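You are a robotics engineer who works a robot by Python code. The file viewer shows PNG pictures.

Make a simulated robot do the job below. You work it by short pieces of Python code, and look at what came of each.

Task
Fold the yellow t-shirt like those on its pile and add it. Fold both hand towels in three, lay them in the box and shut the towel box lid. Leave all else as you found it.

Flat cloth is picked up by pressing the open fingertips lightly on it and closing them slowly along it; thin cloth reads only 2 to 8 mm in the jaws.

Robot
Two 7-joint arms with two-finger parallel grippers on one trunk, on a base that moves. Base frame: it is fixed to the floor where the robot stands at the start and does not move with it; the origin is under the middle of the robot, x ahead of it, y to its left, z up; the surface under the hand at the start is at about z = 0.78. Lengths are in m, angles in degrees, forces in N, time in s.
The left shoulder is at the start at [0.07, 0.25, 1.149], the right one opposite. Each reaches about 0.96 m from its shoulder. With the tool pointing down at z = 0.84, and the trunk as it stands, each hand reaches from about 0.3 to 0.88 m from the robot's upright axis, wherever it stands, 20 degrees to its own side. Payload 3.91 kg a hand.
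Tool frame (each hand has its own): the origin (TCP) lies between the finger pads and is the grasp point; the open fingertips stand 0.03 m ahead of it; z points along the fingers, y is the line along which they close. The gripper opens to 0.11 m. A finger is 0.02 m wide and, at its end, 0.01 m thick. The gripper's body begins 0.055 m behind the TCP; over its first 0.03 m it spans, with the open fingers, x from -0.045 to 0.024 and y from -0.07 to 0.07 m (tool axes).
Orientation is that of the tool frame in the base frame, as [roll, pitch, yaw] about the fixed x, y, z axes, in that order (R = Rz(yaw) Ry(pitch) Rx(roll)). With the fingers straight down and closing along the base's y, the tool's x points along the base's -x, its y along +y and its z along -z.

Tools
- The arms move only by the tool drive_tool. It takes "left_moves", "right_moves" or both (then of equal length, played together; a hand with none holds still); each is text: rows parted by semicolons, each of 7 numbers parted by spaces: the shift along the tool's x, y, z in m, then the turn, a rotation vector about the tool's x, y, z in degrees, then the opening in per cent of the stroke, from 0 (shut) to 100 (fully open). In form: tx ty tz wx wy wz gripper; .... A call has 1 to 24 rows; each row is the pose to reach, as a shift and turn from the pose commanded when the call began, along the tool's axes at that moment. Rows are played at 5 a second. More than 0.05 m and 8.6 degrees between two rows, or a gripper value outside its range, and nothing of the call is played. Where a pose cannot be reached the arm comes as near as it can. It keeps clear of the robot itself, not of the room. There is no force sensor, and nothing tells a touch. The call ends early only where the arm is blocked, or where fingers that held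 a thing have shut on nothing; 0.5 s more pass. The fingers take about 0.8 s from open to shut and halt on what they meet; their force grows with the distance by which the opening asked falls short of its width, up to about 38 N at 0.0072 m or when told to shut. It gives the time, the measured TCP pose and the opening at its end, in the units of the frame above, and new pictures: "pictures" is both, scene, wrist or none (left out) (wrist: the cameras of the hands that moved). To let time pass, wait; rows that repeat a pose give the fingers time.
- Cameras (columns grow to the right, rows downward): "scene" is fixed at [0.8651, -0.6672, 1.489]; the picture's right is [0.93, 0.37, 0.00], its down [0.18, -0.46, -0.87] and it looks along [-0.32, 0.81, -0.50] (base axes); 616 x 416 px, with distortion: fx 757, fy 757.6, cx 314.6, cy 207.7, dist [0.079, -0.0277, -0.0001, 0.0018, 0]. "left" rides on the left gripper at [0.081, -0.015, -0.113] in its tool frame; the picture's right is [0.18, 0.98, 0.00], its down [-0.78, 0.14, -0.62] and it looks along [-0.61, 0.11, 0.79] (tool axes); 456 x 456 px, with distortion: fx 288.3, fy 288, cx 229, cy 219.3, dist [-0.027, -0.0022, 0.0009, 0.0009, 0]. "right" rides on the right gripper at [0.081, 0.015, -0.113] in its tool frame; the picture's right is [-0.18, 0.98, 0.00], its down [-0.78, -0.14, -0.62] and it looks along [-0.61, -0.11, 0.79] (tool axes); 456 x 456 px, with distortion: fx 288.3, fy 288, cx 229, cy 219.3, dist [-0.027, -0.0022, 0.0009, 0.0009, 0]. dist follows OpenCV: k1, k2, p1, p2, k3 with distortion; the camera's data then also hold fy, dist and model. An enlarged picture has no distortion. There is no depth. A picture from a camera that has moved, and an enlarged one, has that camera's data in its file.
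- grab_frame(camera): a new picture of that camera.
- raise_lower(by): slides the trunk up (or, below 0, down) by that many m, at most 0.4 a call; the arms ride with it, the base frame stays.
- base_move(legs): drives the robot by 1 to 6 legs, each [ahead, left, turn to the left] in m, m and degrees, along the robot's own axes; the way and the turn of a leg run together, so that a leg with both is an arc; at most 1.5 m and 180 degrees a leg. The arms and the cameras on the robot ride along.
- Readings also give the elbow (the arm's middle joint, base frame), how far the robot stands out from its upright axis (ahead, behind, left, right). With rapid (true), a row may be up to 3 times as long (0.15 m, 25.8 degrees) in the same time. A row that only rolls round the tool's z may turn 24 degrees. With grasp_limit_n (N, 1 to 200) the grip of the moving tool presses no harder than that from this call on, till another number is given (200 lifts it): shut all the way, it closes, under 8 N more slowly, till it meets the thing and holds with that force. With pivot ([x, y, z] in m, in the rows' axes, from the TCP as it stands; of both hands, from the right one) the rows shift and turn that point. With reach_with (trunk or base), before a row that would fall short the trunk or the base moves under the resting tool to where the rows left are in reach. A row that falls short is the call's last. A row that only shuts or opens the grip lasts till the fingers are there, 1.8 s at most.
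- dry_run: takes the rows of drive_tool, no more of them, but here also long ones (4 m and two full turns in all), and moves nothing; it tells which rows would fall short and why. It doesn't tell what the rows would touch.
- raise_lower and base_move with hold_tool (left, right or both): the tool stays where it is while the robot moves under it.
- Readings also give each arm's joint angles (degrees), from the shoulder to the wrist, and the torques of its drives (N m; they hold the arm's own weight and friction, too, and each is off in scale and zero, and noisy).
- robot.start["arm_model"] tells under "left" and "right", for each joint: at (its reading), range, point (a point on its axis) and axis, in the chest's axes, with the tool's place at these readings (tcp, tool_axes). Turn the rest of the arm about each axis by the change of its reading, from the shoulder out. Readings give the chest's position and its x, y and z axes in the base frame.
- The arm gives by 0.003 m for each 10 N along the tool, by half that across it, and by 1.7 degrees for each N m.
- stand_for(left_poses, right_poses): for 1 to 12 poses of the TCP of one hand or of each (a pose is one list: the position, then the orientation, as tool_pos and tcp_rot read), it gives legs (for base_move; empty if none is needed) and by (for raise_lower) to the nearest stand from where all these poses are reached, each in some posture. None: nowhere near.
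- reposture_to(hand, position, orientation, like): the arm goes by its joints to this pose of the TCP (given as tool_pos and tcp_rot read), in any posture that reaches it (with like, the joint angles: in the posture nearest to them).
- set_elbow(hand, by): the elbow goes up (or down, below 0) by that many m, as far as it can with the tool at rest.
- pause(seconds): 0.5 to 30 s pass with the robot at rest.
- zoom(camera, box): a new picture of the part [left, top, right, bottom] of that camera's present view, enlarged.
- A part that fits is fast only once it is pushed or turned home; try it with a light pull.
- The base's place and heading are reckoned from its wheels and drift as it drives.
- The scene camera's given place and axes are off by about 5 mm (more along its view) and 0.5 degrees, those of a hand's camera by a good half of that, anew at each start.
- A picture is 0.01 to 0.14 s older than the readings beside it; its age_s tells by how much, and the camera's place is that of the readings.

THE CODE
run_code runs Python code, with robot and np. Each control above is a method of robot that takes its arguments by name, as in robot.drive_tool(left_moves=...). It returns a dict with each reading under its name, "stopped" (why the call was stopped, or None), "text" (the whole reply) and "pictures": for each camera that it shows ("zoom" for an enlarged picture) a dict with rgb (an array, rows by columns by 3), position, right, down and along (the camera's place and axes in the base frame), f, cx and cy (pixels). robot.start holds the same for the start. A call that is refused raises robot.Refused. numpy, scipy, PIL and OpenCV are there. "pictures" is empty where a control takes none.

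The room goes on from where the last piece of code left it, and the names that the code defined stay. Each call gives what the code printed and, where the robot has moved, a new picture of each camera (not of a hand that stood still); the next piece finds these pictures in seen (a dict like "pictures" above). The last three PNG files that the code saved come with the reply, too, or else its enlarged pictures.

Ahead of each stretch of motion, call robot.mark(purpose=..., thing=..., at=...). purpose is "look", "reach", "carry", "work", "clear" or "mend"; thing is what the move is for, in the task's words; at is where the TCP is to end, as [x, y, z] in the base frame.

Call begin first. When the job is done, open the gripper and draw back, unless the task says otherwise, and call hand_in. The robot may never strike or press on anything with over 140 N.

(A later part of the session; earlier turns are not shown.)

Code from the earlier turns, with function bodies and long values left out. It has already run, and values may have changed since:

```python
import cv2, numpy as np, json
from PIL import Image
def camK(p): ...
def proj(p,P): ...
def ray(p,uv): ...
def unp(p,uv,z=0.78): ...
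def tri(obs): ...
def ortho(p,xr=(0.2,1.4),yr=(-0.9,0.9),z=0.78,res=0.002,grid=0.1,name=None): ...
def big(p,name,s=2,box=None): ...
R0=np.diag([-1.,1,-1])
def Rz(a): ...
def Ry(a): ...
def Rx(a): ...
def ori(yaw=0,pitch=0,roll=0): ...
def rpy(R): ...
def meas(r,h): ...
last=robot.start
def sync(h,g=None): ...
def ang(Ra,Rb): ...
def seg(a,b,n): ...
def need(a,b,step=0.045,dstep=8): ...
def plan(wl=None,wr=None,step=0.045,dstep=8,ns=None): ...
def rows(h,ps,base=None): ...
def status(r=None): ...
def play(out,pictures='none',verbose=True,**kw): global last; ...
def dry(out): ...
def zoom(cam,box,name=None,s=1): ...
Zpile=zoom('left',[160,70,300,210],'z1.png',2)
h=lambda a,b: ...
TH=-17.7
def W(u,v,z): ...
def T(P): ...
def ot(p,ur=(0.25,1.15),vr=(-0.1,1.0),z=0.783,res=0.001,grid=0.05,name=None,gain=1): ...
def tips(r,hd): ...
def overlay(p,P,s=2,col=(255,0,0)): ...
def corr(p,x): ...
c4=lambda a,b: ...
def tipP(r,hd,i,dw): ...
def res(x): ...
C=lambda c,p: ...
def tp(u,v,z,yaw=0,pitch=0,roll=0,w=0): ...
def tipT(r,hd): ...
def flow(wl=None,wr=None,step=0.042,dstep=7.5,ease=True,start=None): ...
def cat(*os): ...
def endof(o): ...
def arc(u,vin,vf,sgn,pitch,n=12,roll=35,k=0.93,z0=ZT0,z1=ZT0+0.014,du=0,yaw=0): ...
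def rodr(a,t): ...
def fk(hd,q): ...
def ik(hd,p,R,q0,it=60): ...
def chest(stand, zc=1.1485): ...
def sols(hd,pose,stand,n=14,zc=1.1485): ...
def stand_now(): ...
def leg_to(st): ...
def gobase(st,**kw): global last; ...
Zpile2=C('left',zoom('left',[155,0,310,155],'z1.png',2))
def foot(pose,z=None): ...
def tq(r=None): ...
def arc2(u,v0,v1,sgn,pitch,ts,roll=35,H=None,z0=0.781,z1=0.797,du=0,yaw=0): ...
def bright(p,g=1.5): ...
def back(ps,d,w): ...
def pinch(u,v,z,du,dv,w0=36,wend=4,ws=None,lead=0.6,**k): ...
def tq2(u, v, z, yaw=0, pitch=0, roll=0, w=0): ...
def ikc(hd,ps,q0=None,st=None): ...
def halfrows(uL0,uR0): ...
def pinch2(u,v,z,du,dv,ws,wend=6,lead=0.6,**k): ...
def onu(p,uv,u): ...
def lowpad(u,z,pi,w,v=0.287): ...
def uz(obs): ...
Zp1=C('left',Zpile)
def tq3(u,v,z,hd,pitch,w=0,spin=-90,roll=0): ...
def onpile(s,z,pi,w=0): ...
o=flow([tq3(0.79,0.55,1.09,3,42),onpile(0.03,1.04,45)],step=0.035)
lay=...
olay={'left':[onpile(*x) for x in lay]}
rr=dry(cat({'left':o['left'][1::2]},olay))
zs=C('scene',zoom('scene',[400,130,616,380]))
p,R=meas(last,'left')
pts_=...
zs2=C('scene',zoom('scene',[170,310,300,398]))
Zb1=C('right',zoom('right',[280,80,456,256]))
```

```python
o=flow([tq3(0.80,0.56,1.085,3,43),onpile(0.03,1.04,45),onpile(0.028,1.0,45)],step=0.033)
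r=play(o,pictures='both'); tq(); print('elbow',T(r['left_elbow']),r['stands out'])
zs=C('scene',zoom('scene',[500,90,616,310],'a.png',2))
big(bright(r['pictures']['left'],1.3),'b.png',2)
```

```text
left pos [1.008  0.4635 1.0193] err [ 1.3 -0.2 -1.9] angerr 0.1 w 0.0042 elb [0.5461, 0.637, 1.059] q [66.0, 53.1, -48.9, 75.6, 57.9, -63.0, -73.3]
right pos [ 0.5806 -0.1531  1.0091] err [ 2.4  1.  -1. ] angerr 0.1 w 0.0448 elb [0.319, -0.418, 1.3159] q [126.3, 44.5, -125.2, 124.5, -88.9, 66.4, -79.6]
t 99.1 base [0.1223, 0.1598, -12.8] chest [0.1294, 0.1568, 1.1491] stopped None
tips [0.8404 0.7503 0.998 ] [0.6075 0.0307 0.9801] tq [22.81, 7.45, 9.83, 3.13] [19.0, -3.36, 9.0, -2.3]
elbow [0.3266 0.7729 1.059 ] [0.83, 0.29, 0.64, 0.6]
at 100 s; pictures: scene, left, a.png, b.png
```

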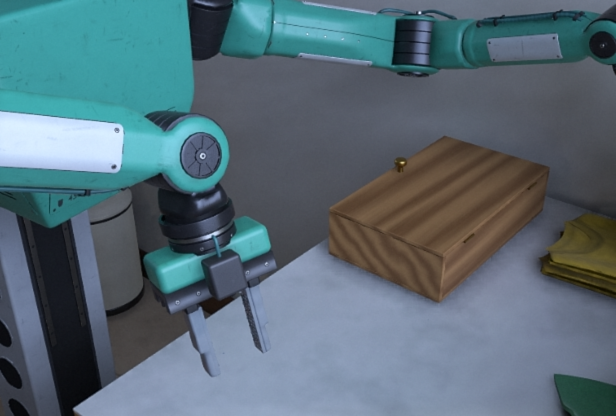

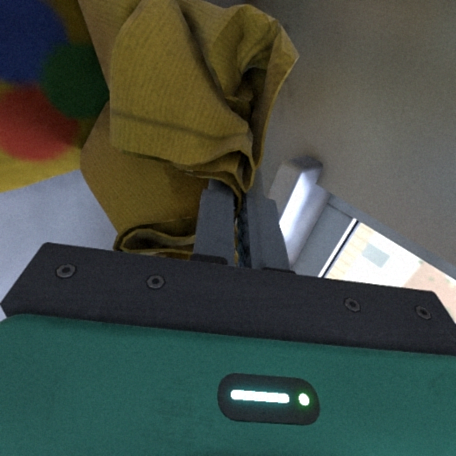

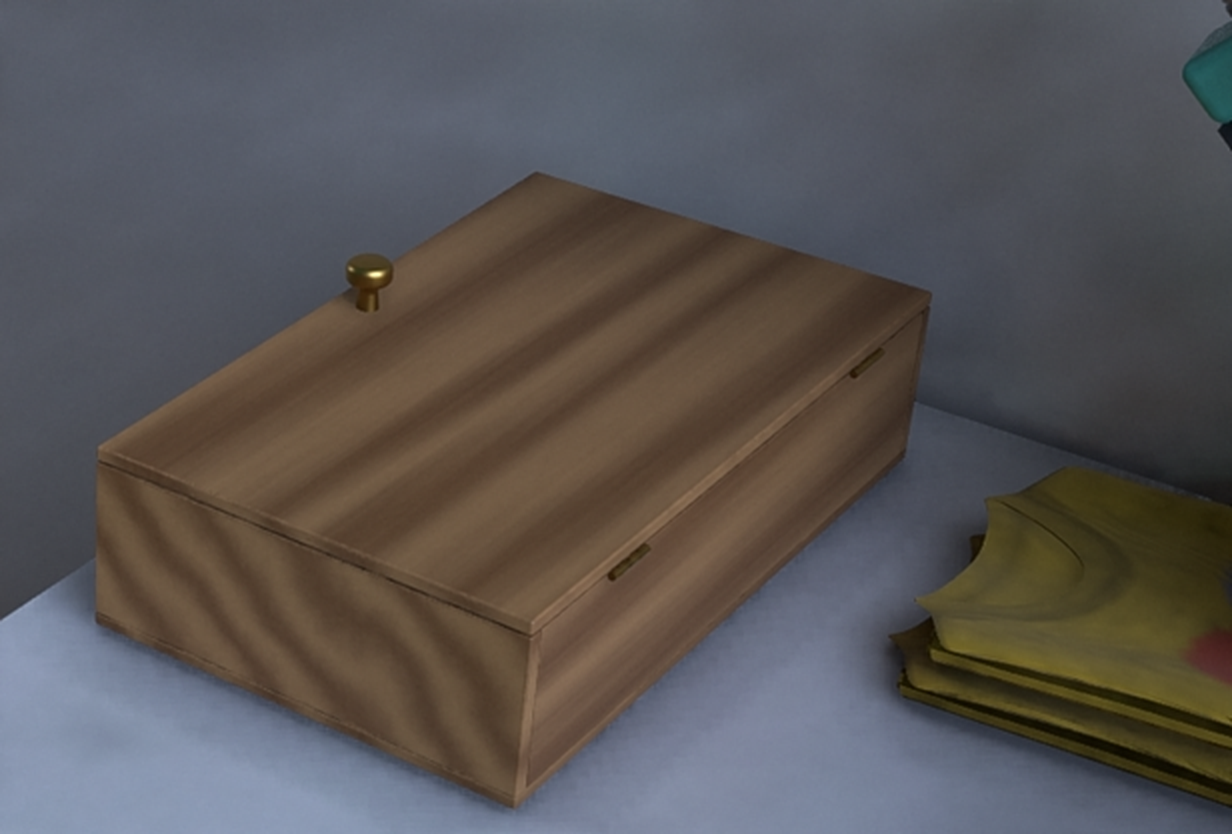

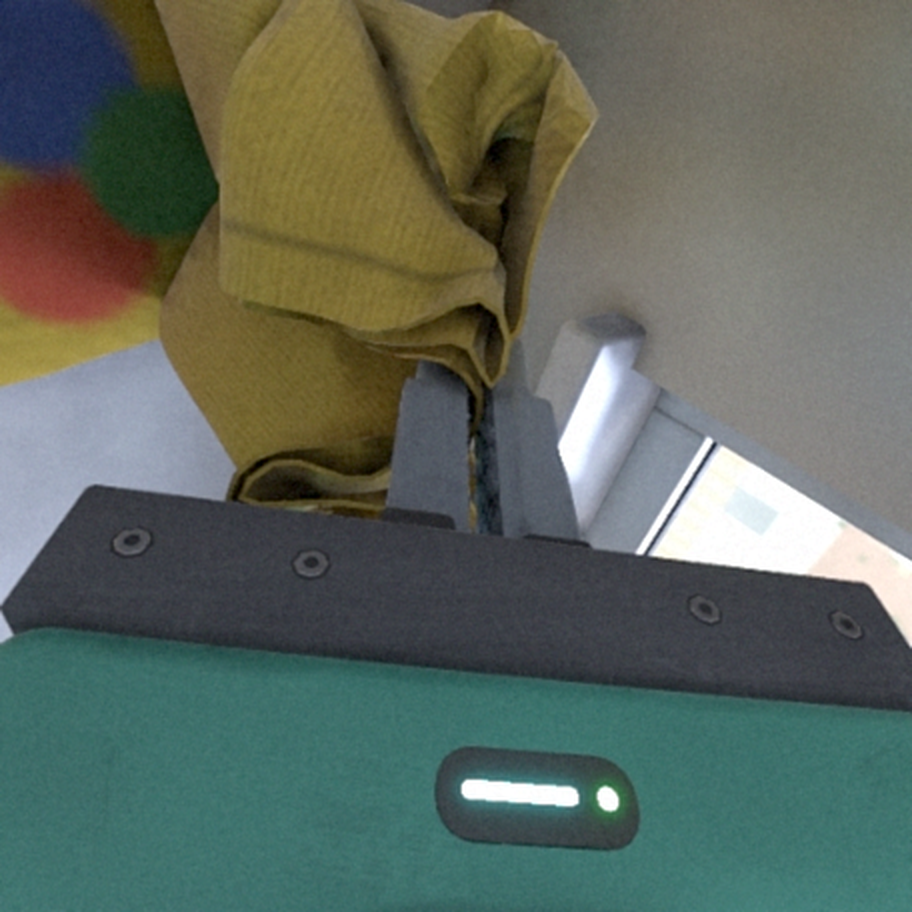

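```python
P14=C('left',seen['left'])
print('corner',T(unp(P14,h(160,325),0.822)),'green far',T(unp(P14,h(150,160),0.811)),'pile edge',T(unp(P14,h(0,385),0.808)),T(unp(P14,h(160,340),0.808)))
last=robot.set_elbow(hand='left',by=0.13); status(); print('elbow',T(last['left_elbow']))
```

```text
corner [0.8299 0.6761 0.822 ] green far [0.8316 0.7493 0.811 ] pile edge [0.7641 0.6486 0.808 ] [0.8354 0.6599 0.808 ]
left pos [1.0082 0.464  1.0205] err [ 1.5  0.3 -0.7] angerr 0.3 w 0.0042 elb [0.541, 0.655, 1.1871] q [101.3, 57.7, -106.2, 75.5, 79.1, -42.9, -63.5]
right pos [ 0.5804 -0.1532  1.009 ] err [ 2.2  0.9 -1.1] angerr 0.1 w 0.0448 elb [0.3191, -0.419, 1.314] q [126.3, 44.6, -124.9, 124.5, -88.7, 66.7, -79.8]
t 101.6 base [0.1223, 0.1598, -12.8] chest [0.1293, 0.1566, 1.1473] stopped None
elbow [0.3162 0.7885 1.1871]
at 102 s; pictures: scene
```

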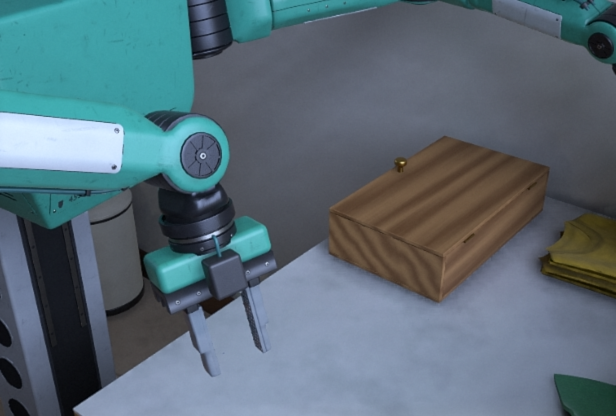

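```python
r=gobase((0.07,0.13,5),hold_tool='left'); tq(); print('elbow',T(last['left_elbow']))
lay=[(0.016,0.994,45),(0.016,0.983,45),(0.028,0.97,45),(0.052,0.953,44),(0.08,0.931,42),(0.108,0.904,39),(0.133,0.877,35),(0.153,0.853,30),(0.166,0.838,26),(0.172,0.83,24)]
olay={'left':[onpile(*x) for x in lay]}
rr=dry(olay)
if 'every' in rr['text'] and not r['stopped']:
    r=play({'left':olay['left'][:7]},pictures='both'); tq(); print('elbow',T(r['left_elbow']),r['stands out'])
    zs=C('scene',zoom('scene',[500,170,616,310],'a.png',2))
    big(bright(r['pictures']['left'],1.3),'b.png',2)
```

```text
leg [-0.0031, -0.0594, 0.1]
left pos [1.0077 0.4651 1.0192] err [0. 0. 0.] angerr 0.0 w 0.0042 elb [0.52, 0.605, 1.1772] q [98.6, 58.9, -102.8, 67.9, 86.4, -42.5, -76.0]
right pos [ 0.5651 -0.2086  1.0096] err [0. 0. 0.] angerr 0.0 w 0.0448 elb [0.3041, -0.475, 1.3139] q [126.4, 44.6, -124.9, 124.5, -88.6, 66.7, -79.8]
t 104.2 base [0.1073, 0.0951, -12.4] chest [0.1132, 0.1003, 1.1472] stopped None
stand [0.0733 0.1232 5.3   ] [0.83, 0.29, 0.66, 0.6]
tips [0.8396 0.7517 0.9979] [ 0.6096 -0.0269  0.9806] tq [22.33, -2.42, 10.29, -0.75] [19.43, -3.56, 8.87, -2.31]
elbow [0.3114 0.7345 1.1772]
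10 rows: every row is in reach
left pos [0.9077 0.4839 0.9011] err [-0.1 -0.3 -0.5] angerr 0.2 w 0.0042 elb [0.4681, 0.652, 1.1509] q [94.3, 69.0, -108.8, 84.2, 79.9, -41.8, -67.4]
right pos [ 0.5653 -0.209   1.0095] err [ 0.2 -0.4 -0.1] angerr 0.0 w 0.0448 elb [0.3033, -0.475, 1.3121] q [126.6, 44.6, -124.7, 124.3, -88.2, 66.9, -80.1]
t 106.9 base [0.1073, 0.0952, -12.4] chest [0.1129, 0.1, 1.1445] stopped None
tips [0.7348 0.7387 0.8766] [ 0.6099 -0.0272  0.9805] tq [18.58, -1.7, 10.7, -0.57] [18.72, -3.54, 9.05, -2.47]
elbow [0.2477 0.7635 1.1509] [0.73, 0.29, 0.69, 0.6]
at 108 s; pictures: scene, right, left, a.png, b.png
```

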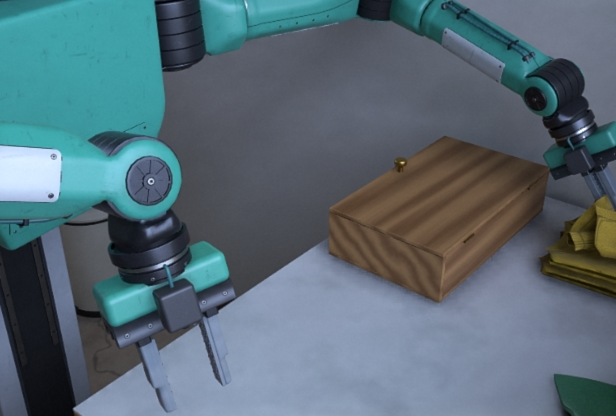

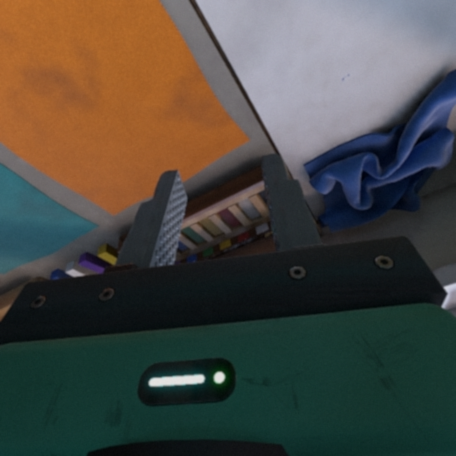

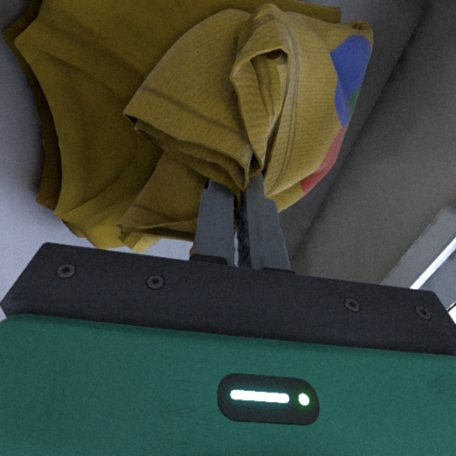

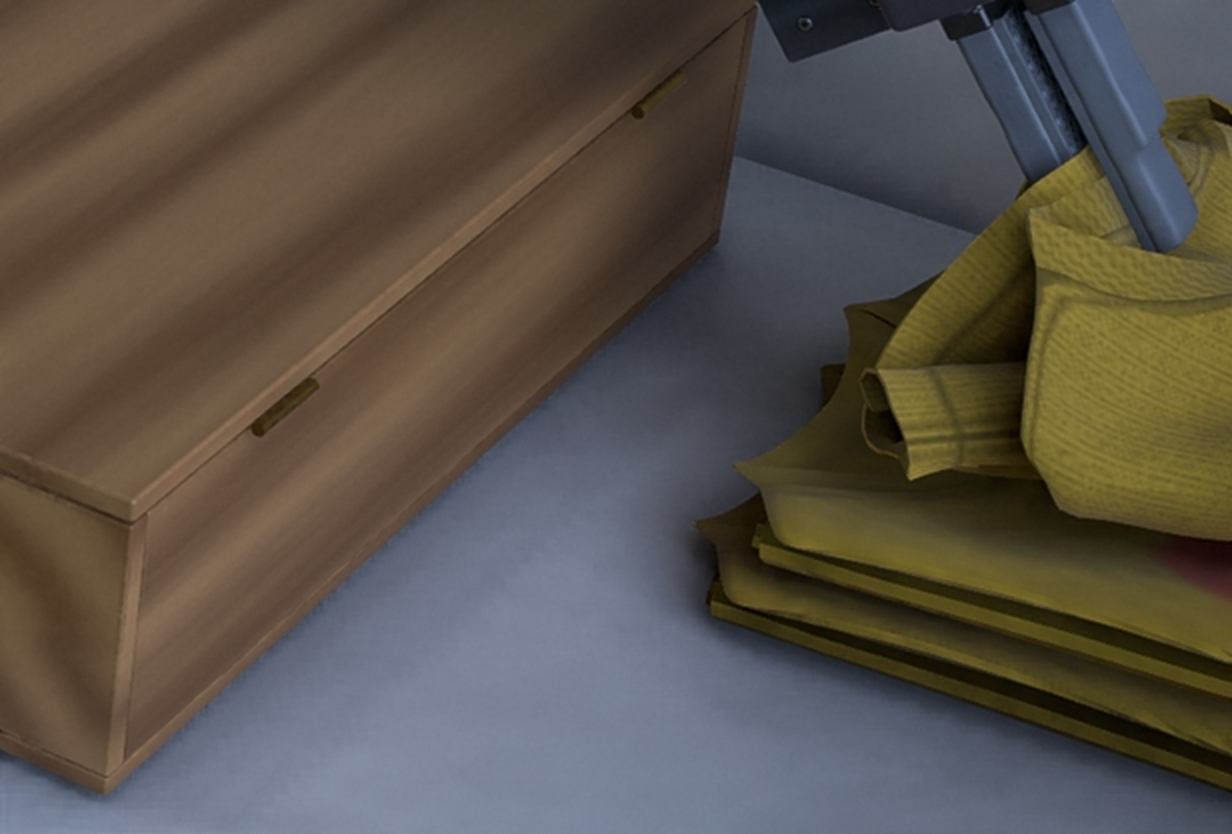

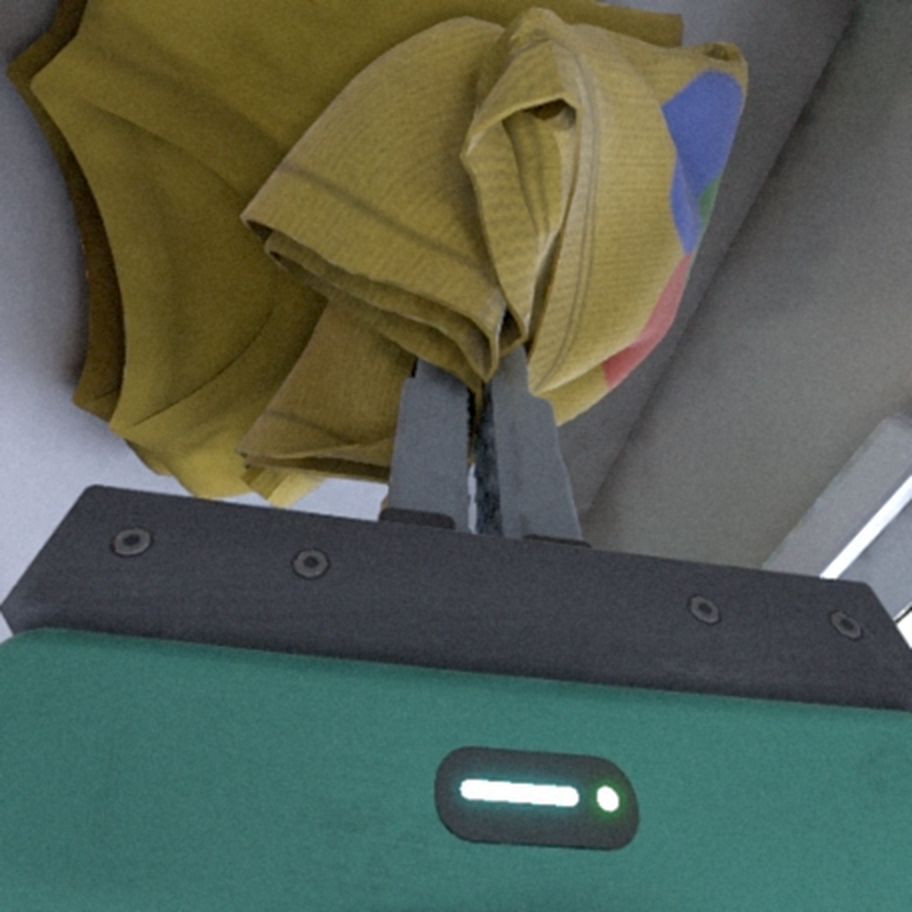

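```python
P15=C('left',seen['left'])
print('mine far left',T(unp(P15,h(735,45),0.822)),'pile corner',T(unp(P15,h(682,15),0.79)),'collar tips',T(unp(P15,h(32,88),0.81)),T(unp(P15,h(110,428),0.81)))
r=play({'left':olay['left'][7:]},pictures='both'); tq(); print('elbow',T(r['left_elbow']),r['stands out'])
zs=C('scene',zoom('scene',[500,170,616,310],'a.png',2))
big(bright(r['pictures']['left'],1.3),'b.png',2)
```

```text
mine far left [0.8775 0.8384 0.822 ] pile corner [0.88   0.8446 0.79  ] collar tips [0.6457 0.7777 0.81  ] [0.6559 0.6812 0.81  ]
left pos [0.8749 0.4906 0.8578] err [ 0.4 -0.5  0.4] angerr 0.2 w 0.0042 elb [0.472, 0.649, 1.1438] q [92.1, 68.4, -109.6, 83.6, 84.4, -49.4, -70.4]
right pos [ 0.5651 -0.2089  1.0095] err [ 0.  -0.3 -0.1] angerr 0.0 w 0.0448 elb [0.3033, -0.475, 1.3121] q [126.6, 44.6, -124.7, 124.3, -88.3, 66.9, -80.0]
t 108.8 base [0.1073, 0.0952, -12.4] chest [0.1128, 0.1, 1.1446] stopped None
tips [0.6965 0.7347 0.8304] [ 0.6097 -0.0271  0.9805] tq [16.21, -0.89, 9.55, -0.16] [19.2, -3.25, 9.2, -2.28]
elbow [0.2523 0.7618 1.1438] [0.7, 0.29, 0.68, 0.6]
at 110 s; pictures: scene, left, a.png, b.png
```

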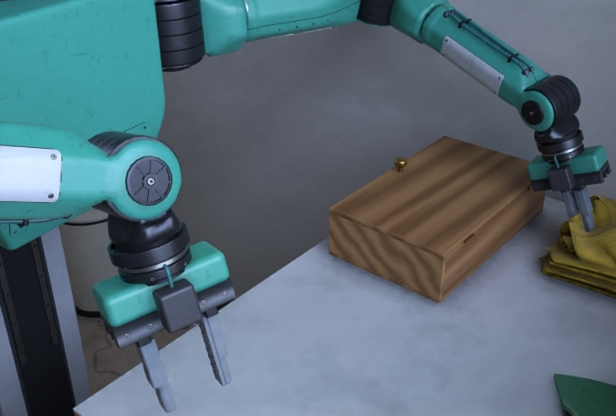

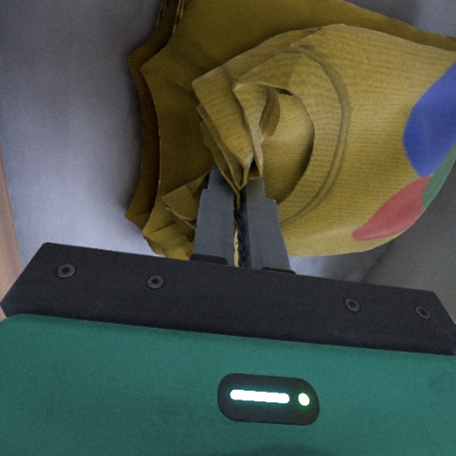

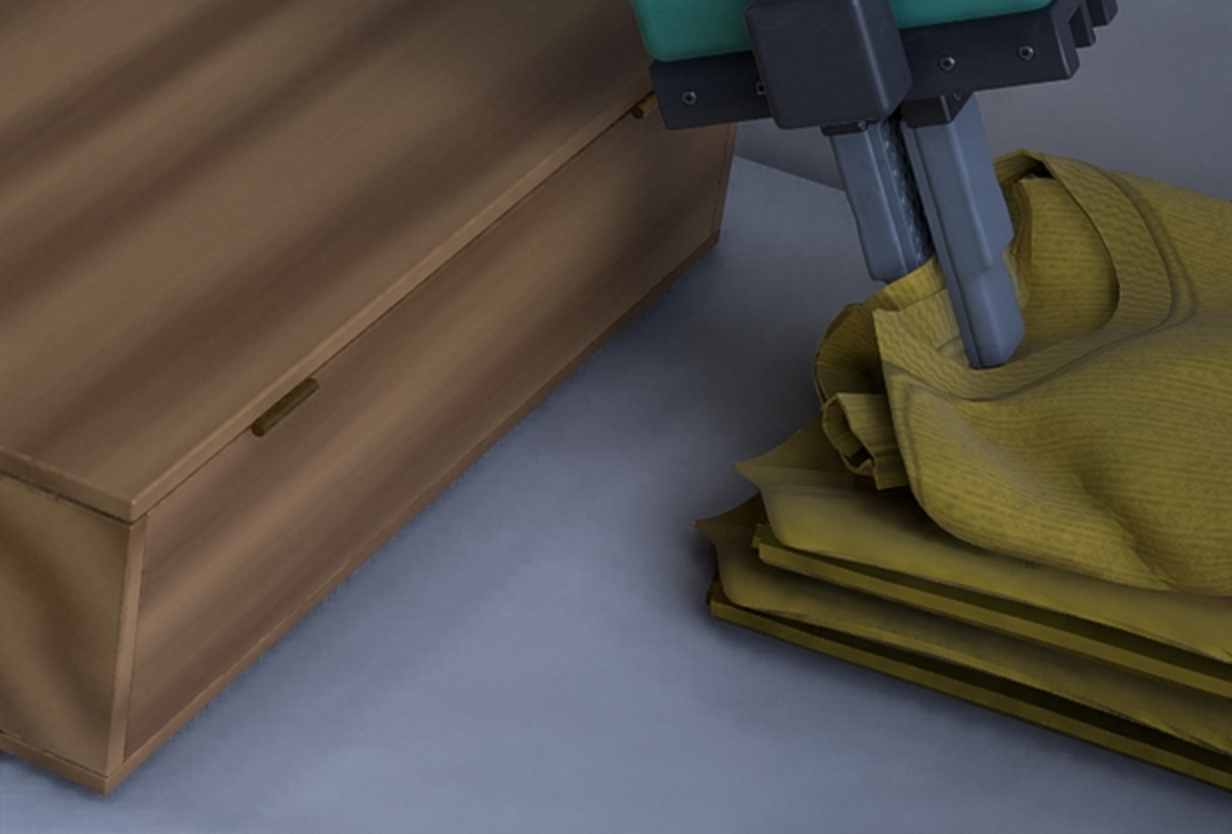

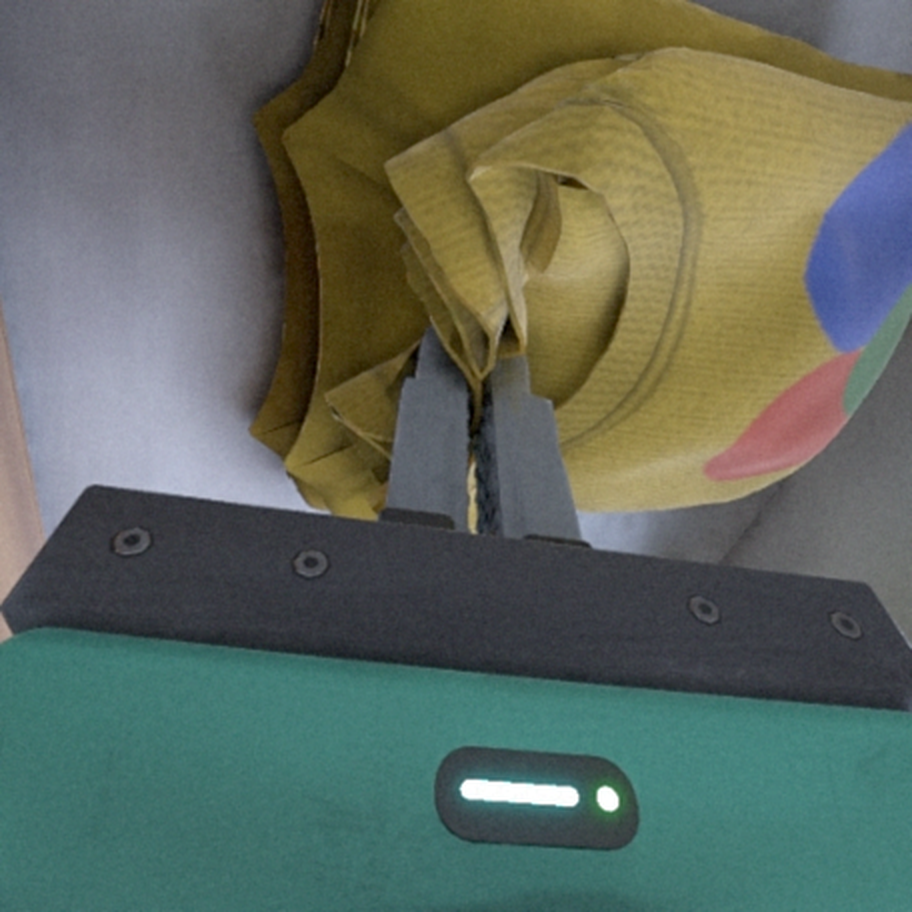

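```python
S=[(0.179,0.827,21,0),(0.185,0.824,18,0),(0.186,0.825,18,14),(0.187,0.83,18,22),(0.191,0.843,19,24),(0.198,0.862,21,24),(0.207,0.888,22,24)]
o={'left':[onpile(*x) for x in S]}
viewL=tq3(0.665,0.71,0.97,6,12,30,spin=-60)
o2=flow([viewL],start=endof(o),ease=False)
rr=dry(cat(o,o2))
if 'every' in rr['text']:
    robot.mark(purpose='clear',thing='yellow t-shirt',at=list(viewL[0]))
    r=play(cat(o,o2),pictures='both'); tq(); print('elbow',T(r['left_elbow']),r['stands out'])
    zs=C('scene',zoom('scene',[500,170,616,310],'a.png',2))
    P16=C('left',r['pictures']['left']); big(bright(P16,1.3),'b.png',2)
    ot(P16,ur=(0.58,0.95),vr=(0.55,0.92),z=0.825,res=0.0005,name='c.png',gain=1.3);
```

```text
12 rows: every row is in reach
left pos [0.8432 0.4756 0.9996] err [-0.1  0.1  0.3] angerr 0.1 w 0.03 elb [0.4691, 0.6488, 1.1871] q [105.4, 68.2, -104.9, 86.0, 91.9, -78.2, -41.7]
right pos [ 0.5651 -0.2087  1.0096] err [ 0.  -0.1  0. ] angerr 0.0 w 0.0448 elb [0.3041, -0.475, 1.314] q [126.3, 44.6, -124.9, 124.4, -88.6, 66.7, -79.8]
t 116.4 base [0.1073, 0.0952, -12.4] chest [0.1128, 0.1001, 1.147] stopped None
tips [0.6649 0.7101 0.9703] [ 0.6096 -0.027   0.9806] tq [17.87, -4.35, 9.88, -0.28] [19.2, -2.97, 9.14, -2.35]
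elbow [0.2496 0.7607 1.1871] [0.68, 0.29, 0.68, 0.6]
at 116 s; pictures: scene, left, a.png, b.png, c.png
```

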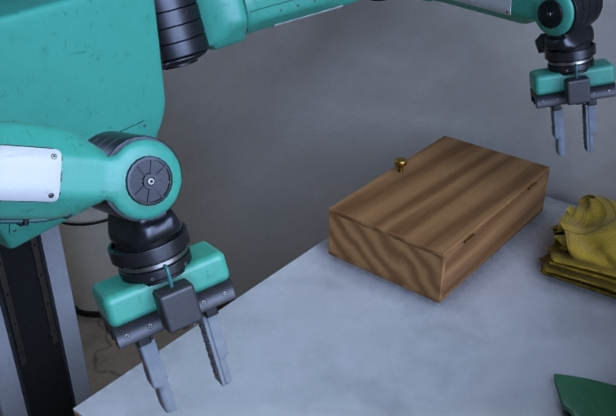

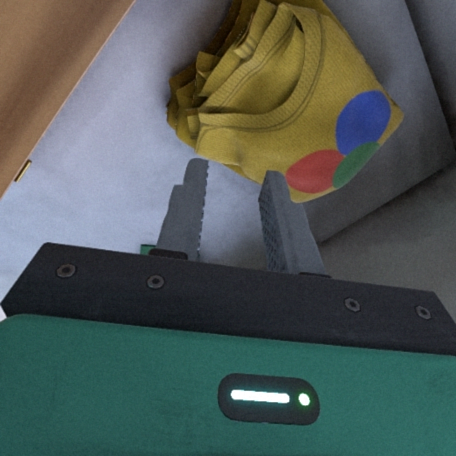

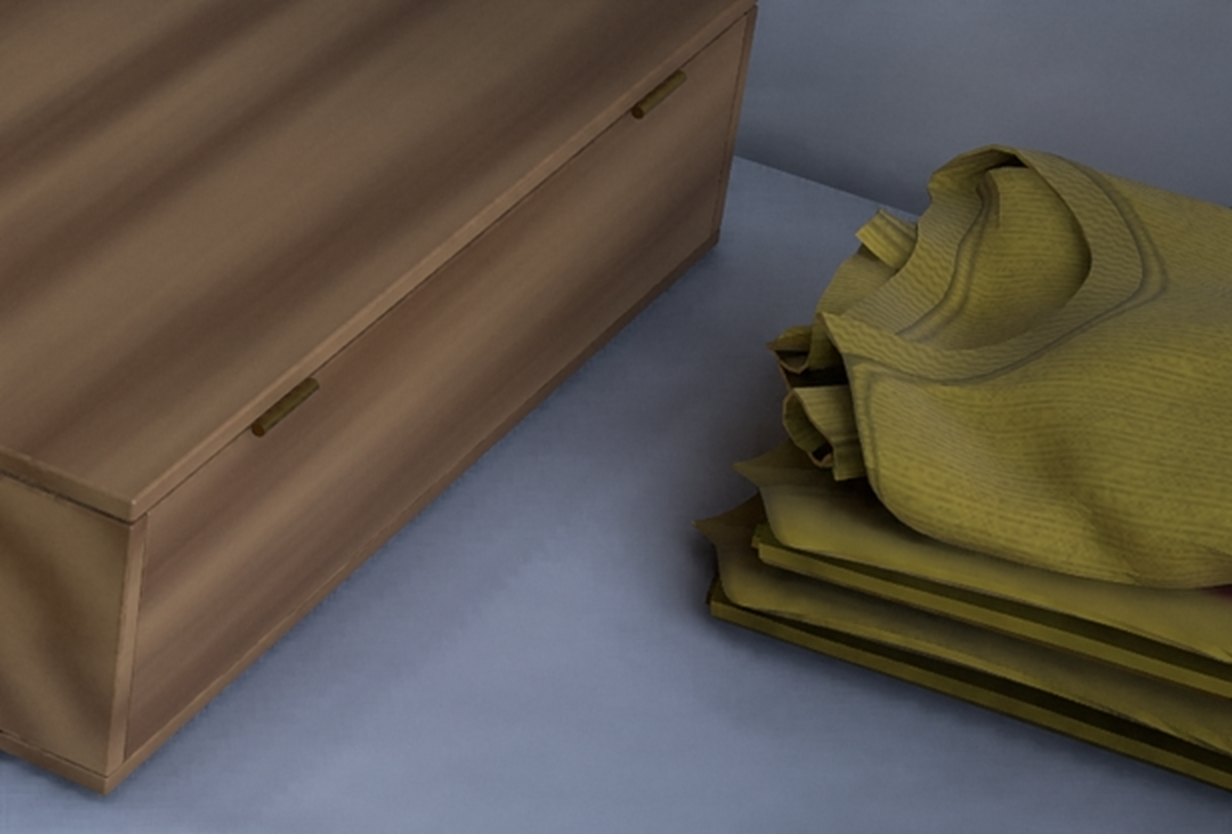

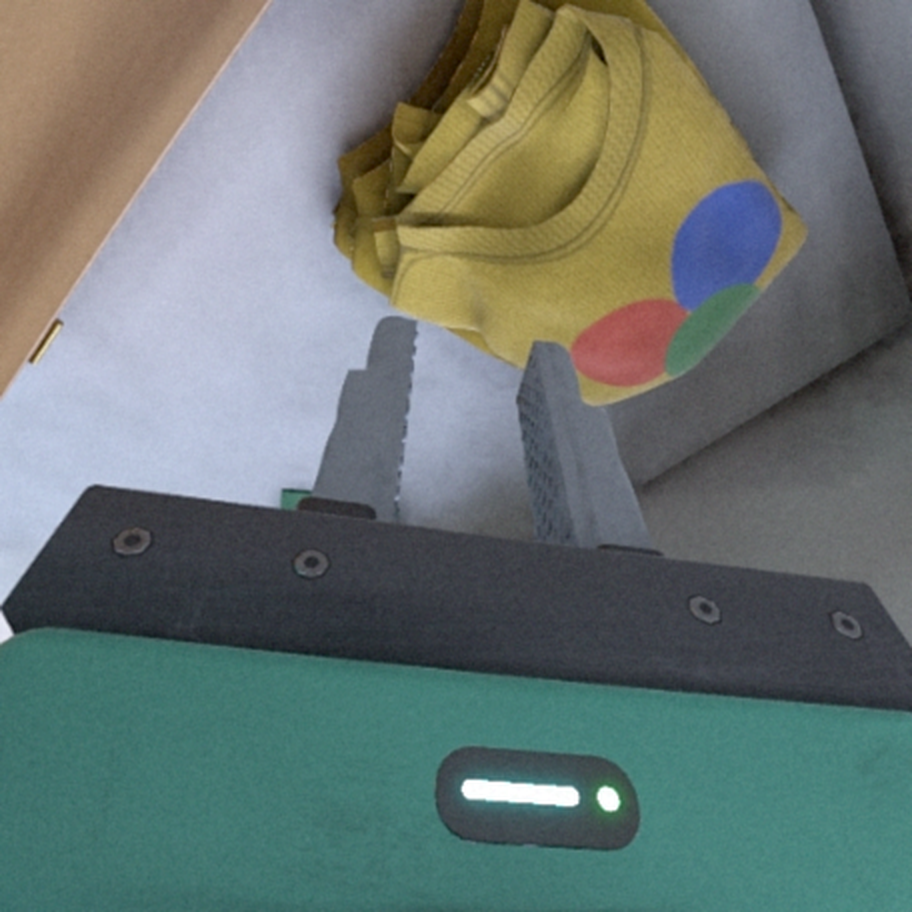

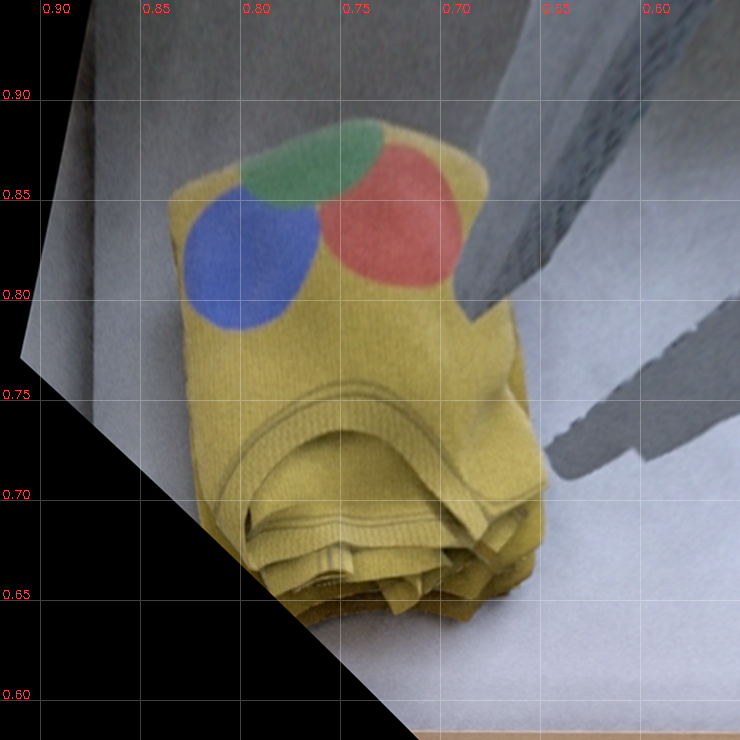

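```python
zl=C('left',zoom('left',[170,0,410,240])); big(bright(zl,1.3),'z1.png',2)
zs=C('scene',zoom('scene',[536,185,616,285])); big(bright(zs,1.3),'z2.png',2)
print('junction',T(tri([(P16,h(689,312)),(P15,h(690,254))])[0]))
```

```text
junction [0.7904 0.77   0.8882]
at 116 s; pictures: z1.png, z2.png
```

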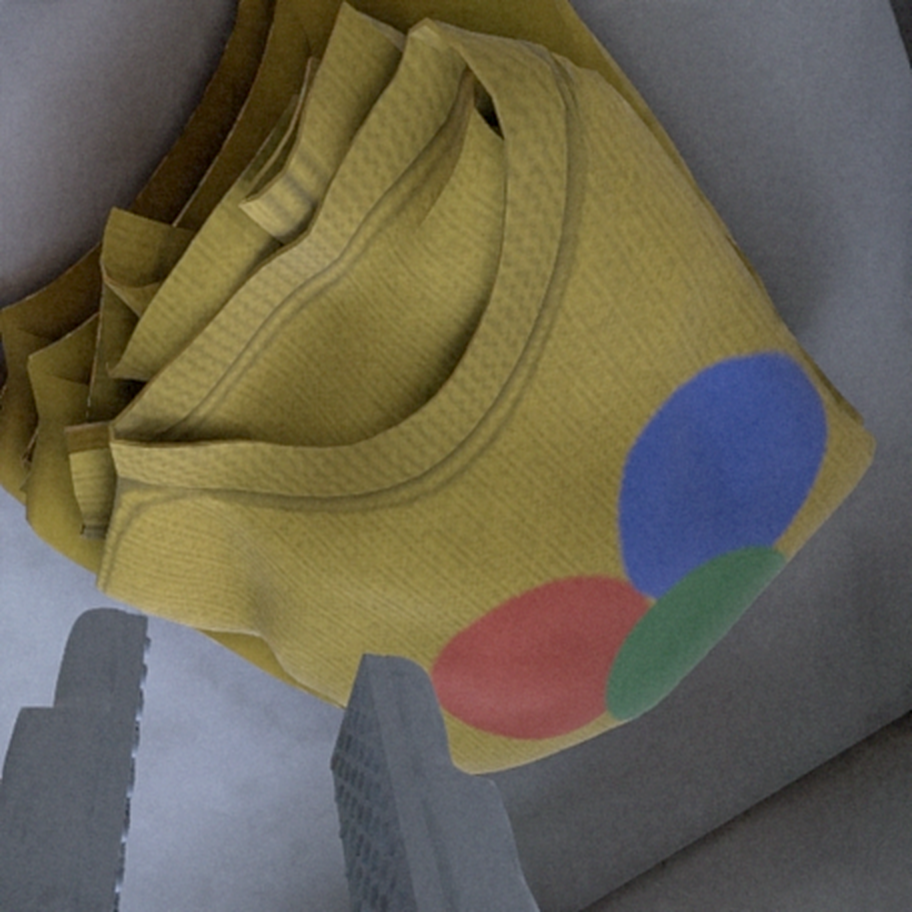

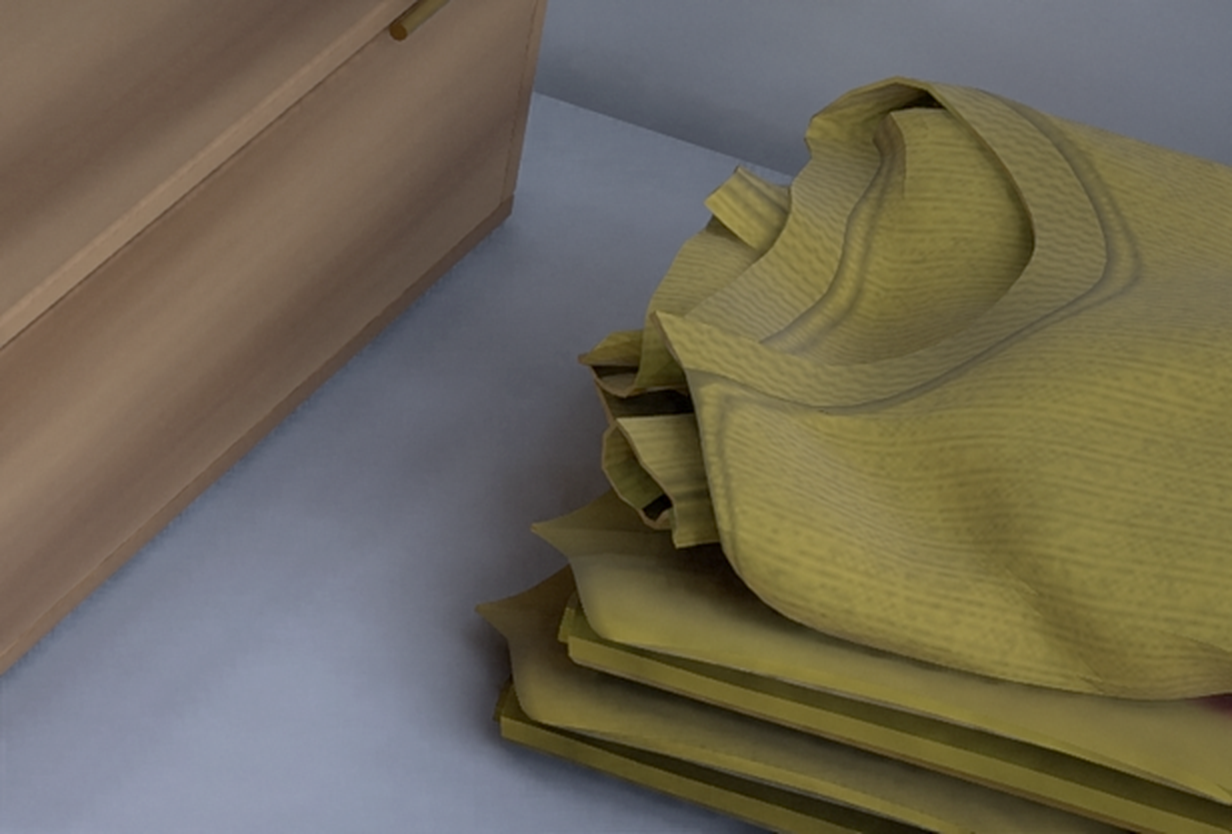

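```python
for n,a,b in [('neckR',(111,435),(657,312)),('flapL',(240,205),(706,203)),('hemRflap',(66,427),(617,418)),('hemR',(82,535),(677,547)),('hemLcorner',(108,209),(580,357)),('pile tip',(27,356),(531,527)),('collar hole',(485,100),(925,100)),('front neck',(455,370),(1015,280))]:
    X,e=tri([(zl,h(*a)),(zs,h(*b))]); print(n,T(X),e)
```

```text
neckR [0.6702 0.6908 0.8503] [0.0007, 0.0007]
flapL [0.6577 0.7454 0.8452] [0.0005, 0.0005]
hemRflap [0.6688 0.6794 0.8313] [0.0019, 0.0019]
hemR [0.6939 0.6558 0.8239] [0.0004, 0.0004]
hemLcorner [0.6458 0.721  0.8164] [0.0012, 0.0012]
pile tip [0.6574 0.6777 0.8026] [0.0009, 0.0009]
collar hole [0.6789 0.7948 0.8537] [0.003, 0.003]
front neck [0.7191 0.7572 0.8457] [0.0027, 0.0027]
at 116 s; pictures: none, as the robot has not moved
```

```python
def onp(s,z,pi,w=0,dv=0): return tq3(0.867-s*np.cos(np.radians(6)),0.753-s*np.sin(np.radians(6))+dv,z,6,pi,w,spin=0)
a=flow([onp(0.125,0.90,8,4),onp(0.125,0.865,8,4)],dstep=8.3)
b={'left':[onp(0.125,0.845,8,4),onp(0.125,0.83,8,4),onp(0.125,0.82,8,4)]+[onp(0.125,0.819,8,w) for w in (16,30,45,60,75,90,100)]+[onp(0.125,0.83,8,100),onp(0.13,0.86,8,100),onp(0.14,0.895,8,100),onp(0.15,0.915,8,100)]}
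o=cat(a,b); rr=dry(o)
if 'every' in rr['text']:
    robot.mark(purpose='work',thing='yellow t-shirt',at=list(onp(0.125,0.819,8)[0]))
    r=play(o,pictures='both'); tq(); print('elbow',T(r['left_elbow']),r['stands out'])
    zs=C('scene',zoom('scene',[536,185,616,285])); big(bright(zs,1.3),'z2.png',2)
    P17=C('left',r['pictures']['left']); big(bright(P17,1.3),'b.png',2)
```

```text
24 rows: every row is in reach
left pos [0.9036 0.4848 0.945 ] err [-0.3 -0.2  0.3] angerr 0.1 w 0.0999 elb [0.5229, 0.6019, 1.176] q [98.5, 58.3, -106.2, 67.7, 96.0, -75.3, 9.4]
right pos [ 0.565  -0.2089  1.0098] err [-0.1 -0.3  0.2] angerr 0.0 w 0.0448 elb [0.304, -0.4751, 1.3148] q [126.3, 44.6, -124.9, 124.4, -88.7, 66.6, -79.8]
t 122.3 base [0.1073, 0.0952, -12.4] chest [0.113, 0.1001, 1.148] stopped None
tips [0.7176 0.7371 0.9153] [ 0.6096 -0.0272  0.9808] tq [21.68, -2.81, 9.65, -1.19] [18.63, -3.45, 8.96, -2.6]
elbow [0.3151 0.7324 1.176 ] [0.73, 0.29, 0.65, 0.6]
at 122 s; pictures: scene, left, z2.png, b.png
```

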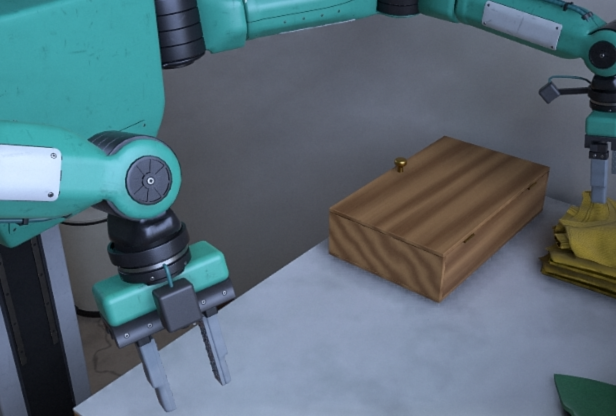

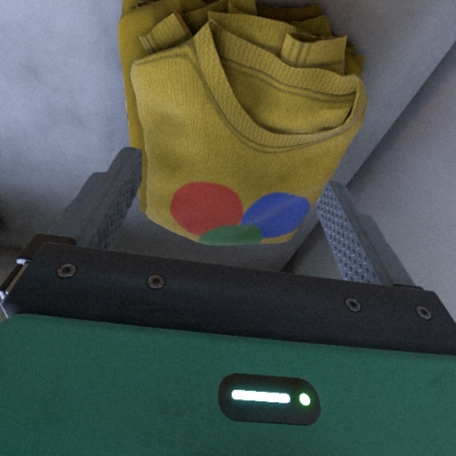

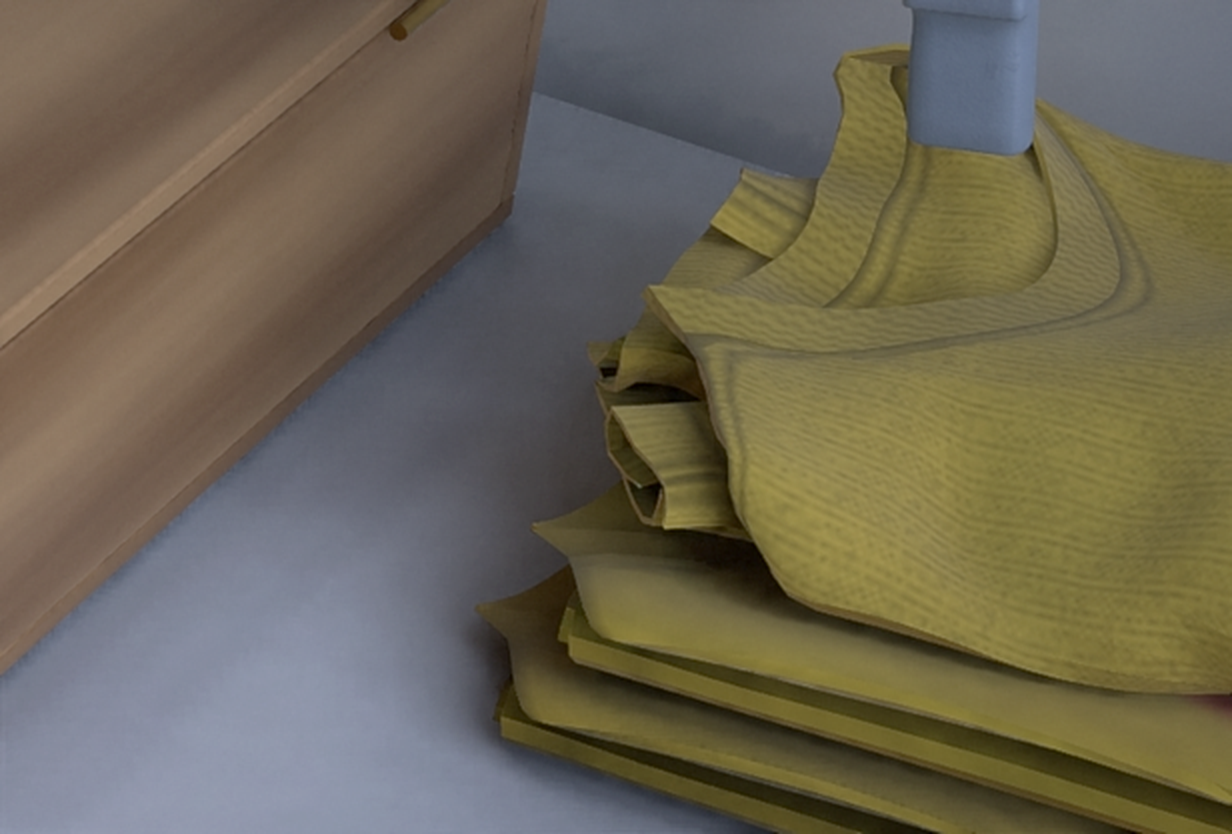

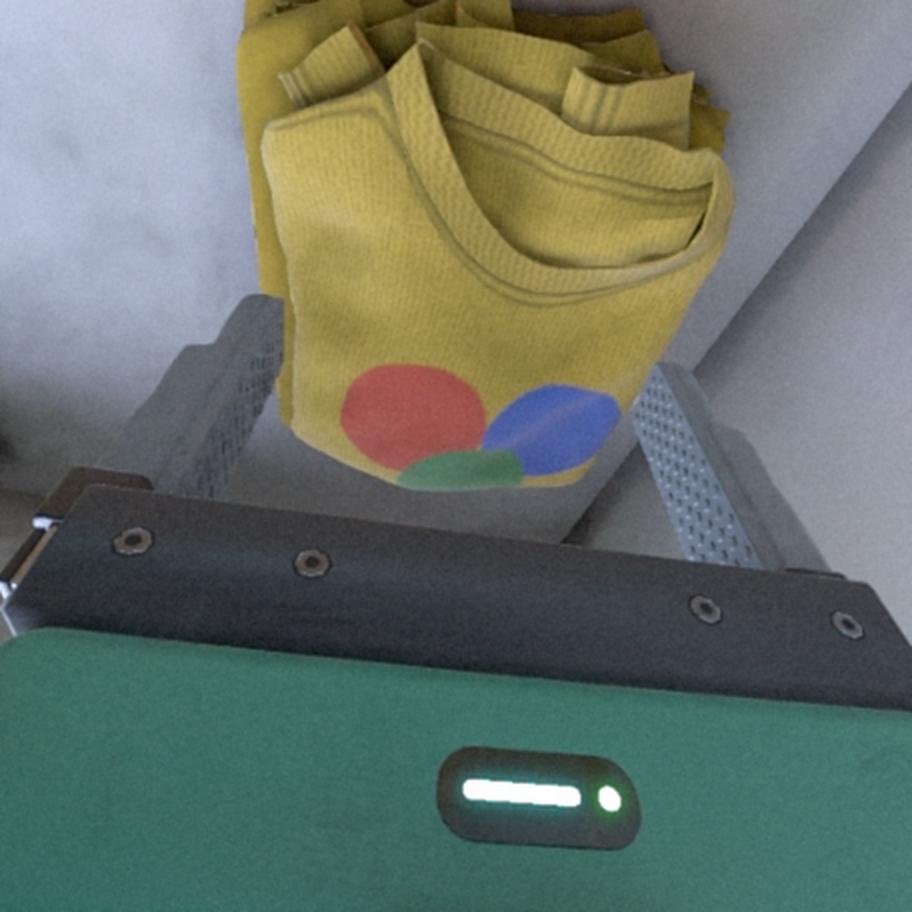

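```python
zl=C('left',zoom('left',[115,0,385,270]))
print('neckR',T(tri([(P17,h(421,42)),(zs,h(647,287))])[0]),'neckL',T(tri([(P17,h(715,155)),(zs,h(845,55))])[0]))
S=[(0.155,0.895,6),(0.16,0.875,5),(0.168,0.857,4),(0.177,0.84,3),(0.184,0.827,2),(0.188,0.82,2),(0.188,0.819,2),(0.189,0.83,2),(0.187,0.855,4),(0.175,0.885,7),(0.155,0.91,10)]
o={'left':[onp(s,z,p_,96,dv=0.009) for s,z,p_ in S]}
rr=dry(o)
if 'every' in rr['text']:
    r=play(o,pictures='both'); tq(); print('elbow',T(r['left_elbow']),r['stands out'])
    zs=C('scene',zoom('scene',[536,185,616,285])); big(bright(zs,1.3),'z2.png',2)
    P18=C('left',r['pictures']['left']); big(bright(P18,1.3),'b.png',2)
```

```text
neckR [0.663  0.7042 0.847 ] neckL [0.6631 0.7972 0.8584]
11 rows: every row is in reach
left pos [0.9008 0.4947 0.9403] err [ 0.1 -0.1  0.8] angerr 0.3 w 0.0958 elb [0.5131, 0.6121, 1.1751] q [99.0, 60.2, -107.3, 69.4, 95.8, -72.7, 9.0]
right pos [ 0.5654 -0.2091  1.0095] err [ 0.3 -0.5 -0.1] angerr 0.0 w 0.0448 elb [0.3041, -0.4749, 1.314] q [126.4, 44.6, -124.9, 124.4, -88.6, 66.7, -79.9]
t 124.8 base [0.1073, 0.0952, -12.4] chest [0.1133, 0.0997, 1.1469] stopped None
tips [0.7129 0.7457 0.9108] [ 0.61   -0.0272  0.9805] tq [21.14, -2.39, 9.65, -0.87] [19.4, -3.02, 9.2, -2.18]
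elbow [0.3027 0.7391 1.1751] [0.72, 0.29, 0.66, 0.6]
at 125 s; pictures: scene, left, z2.png, b.png
```

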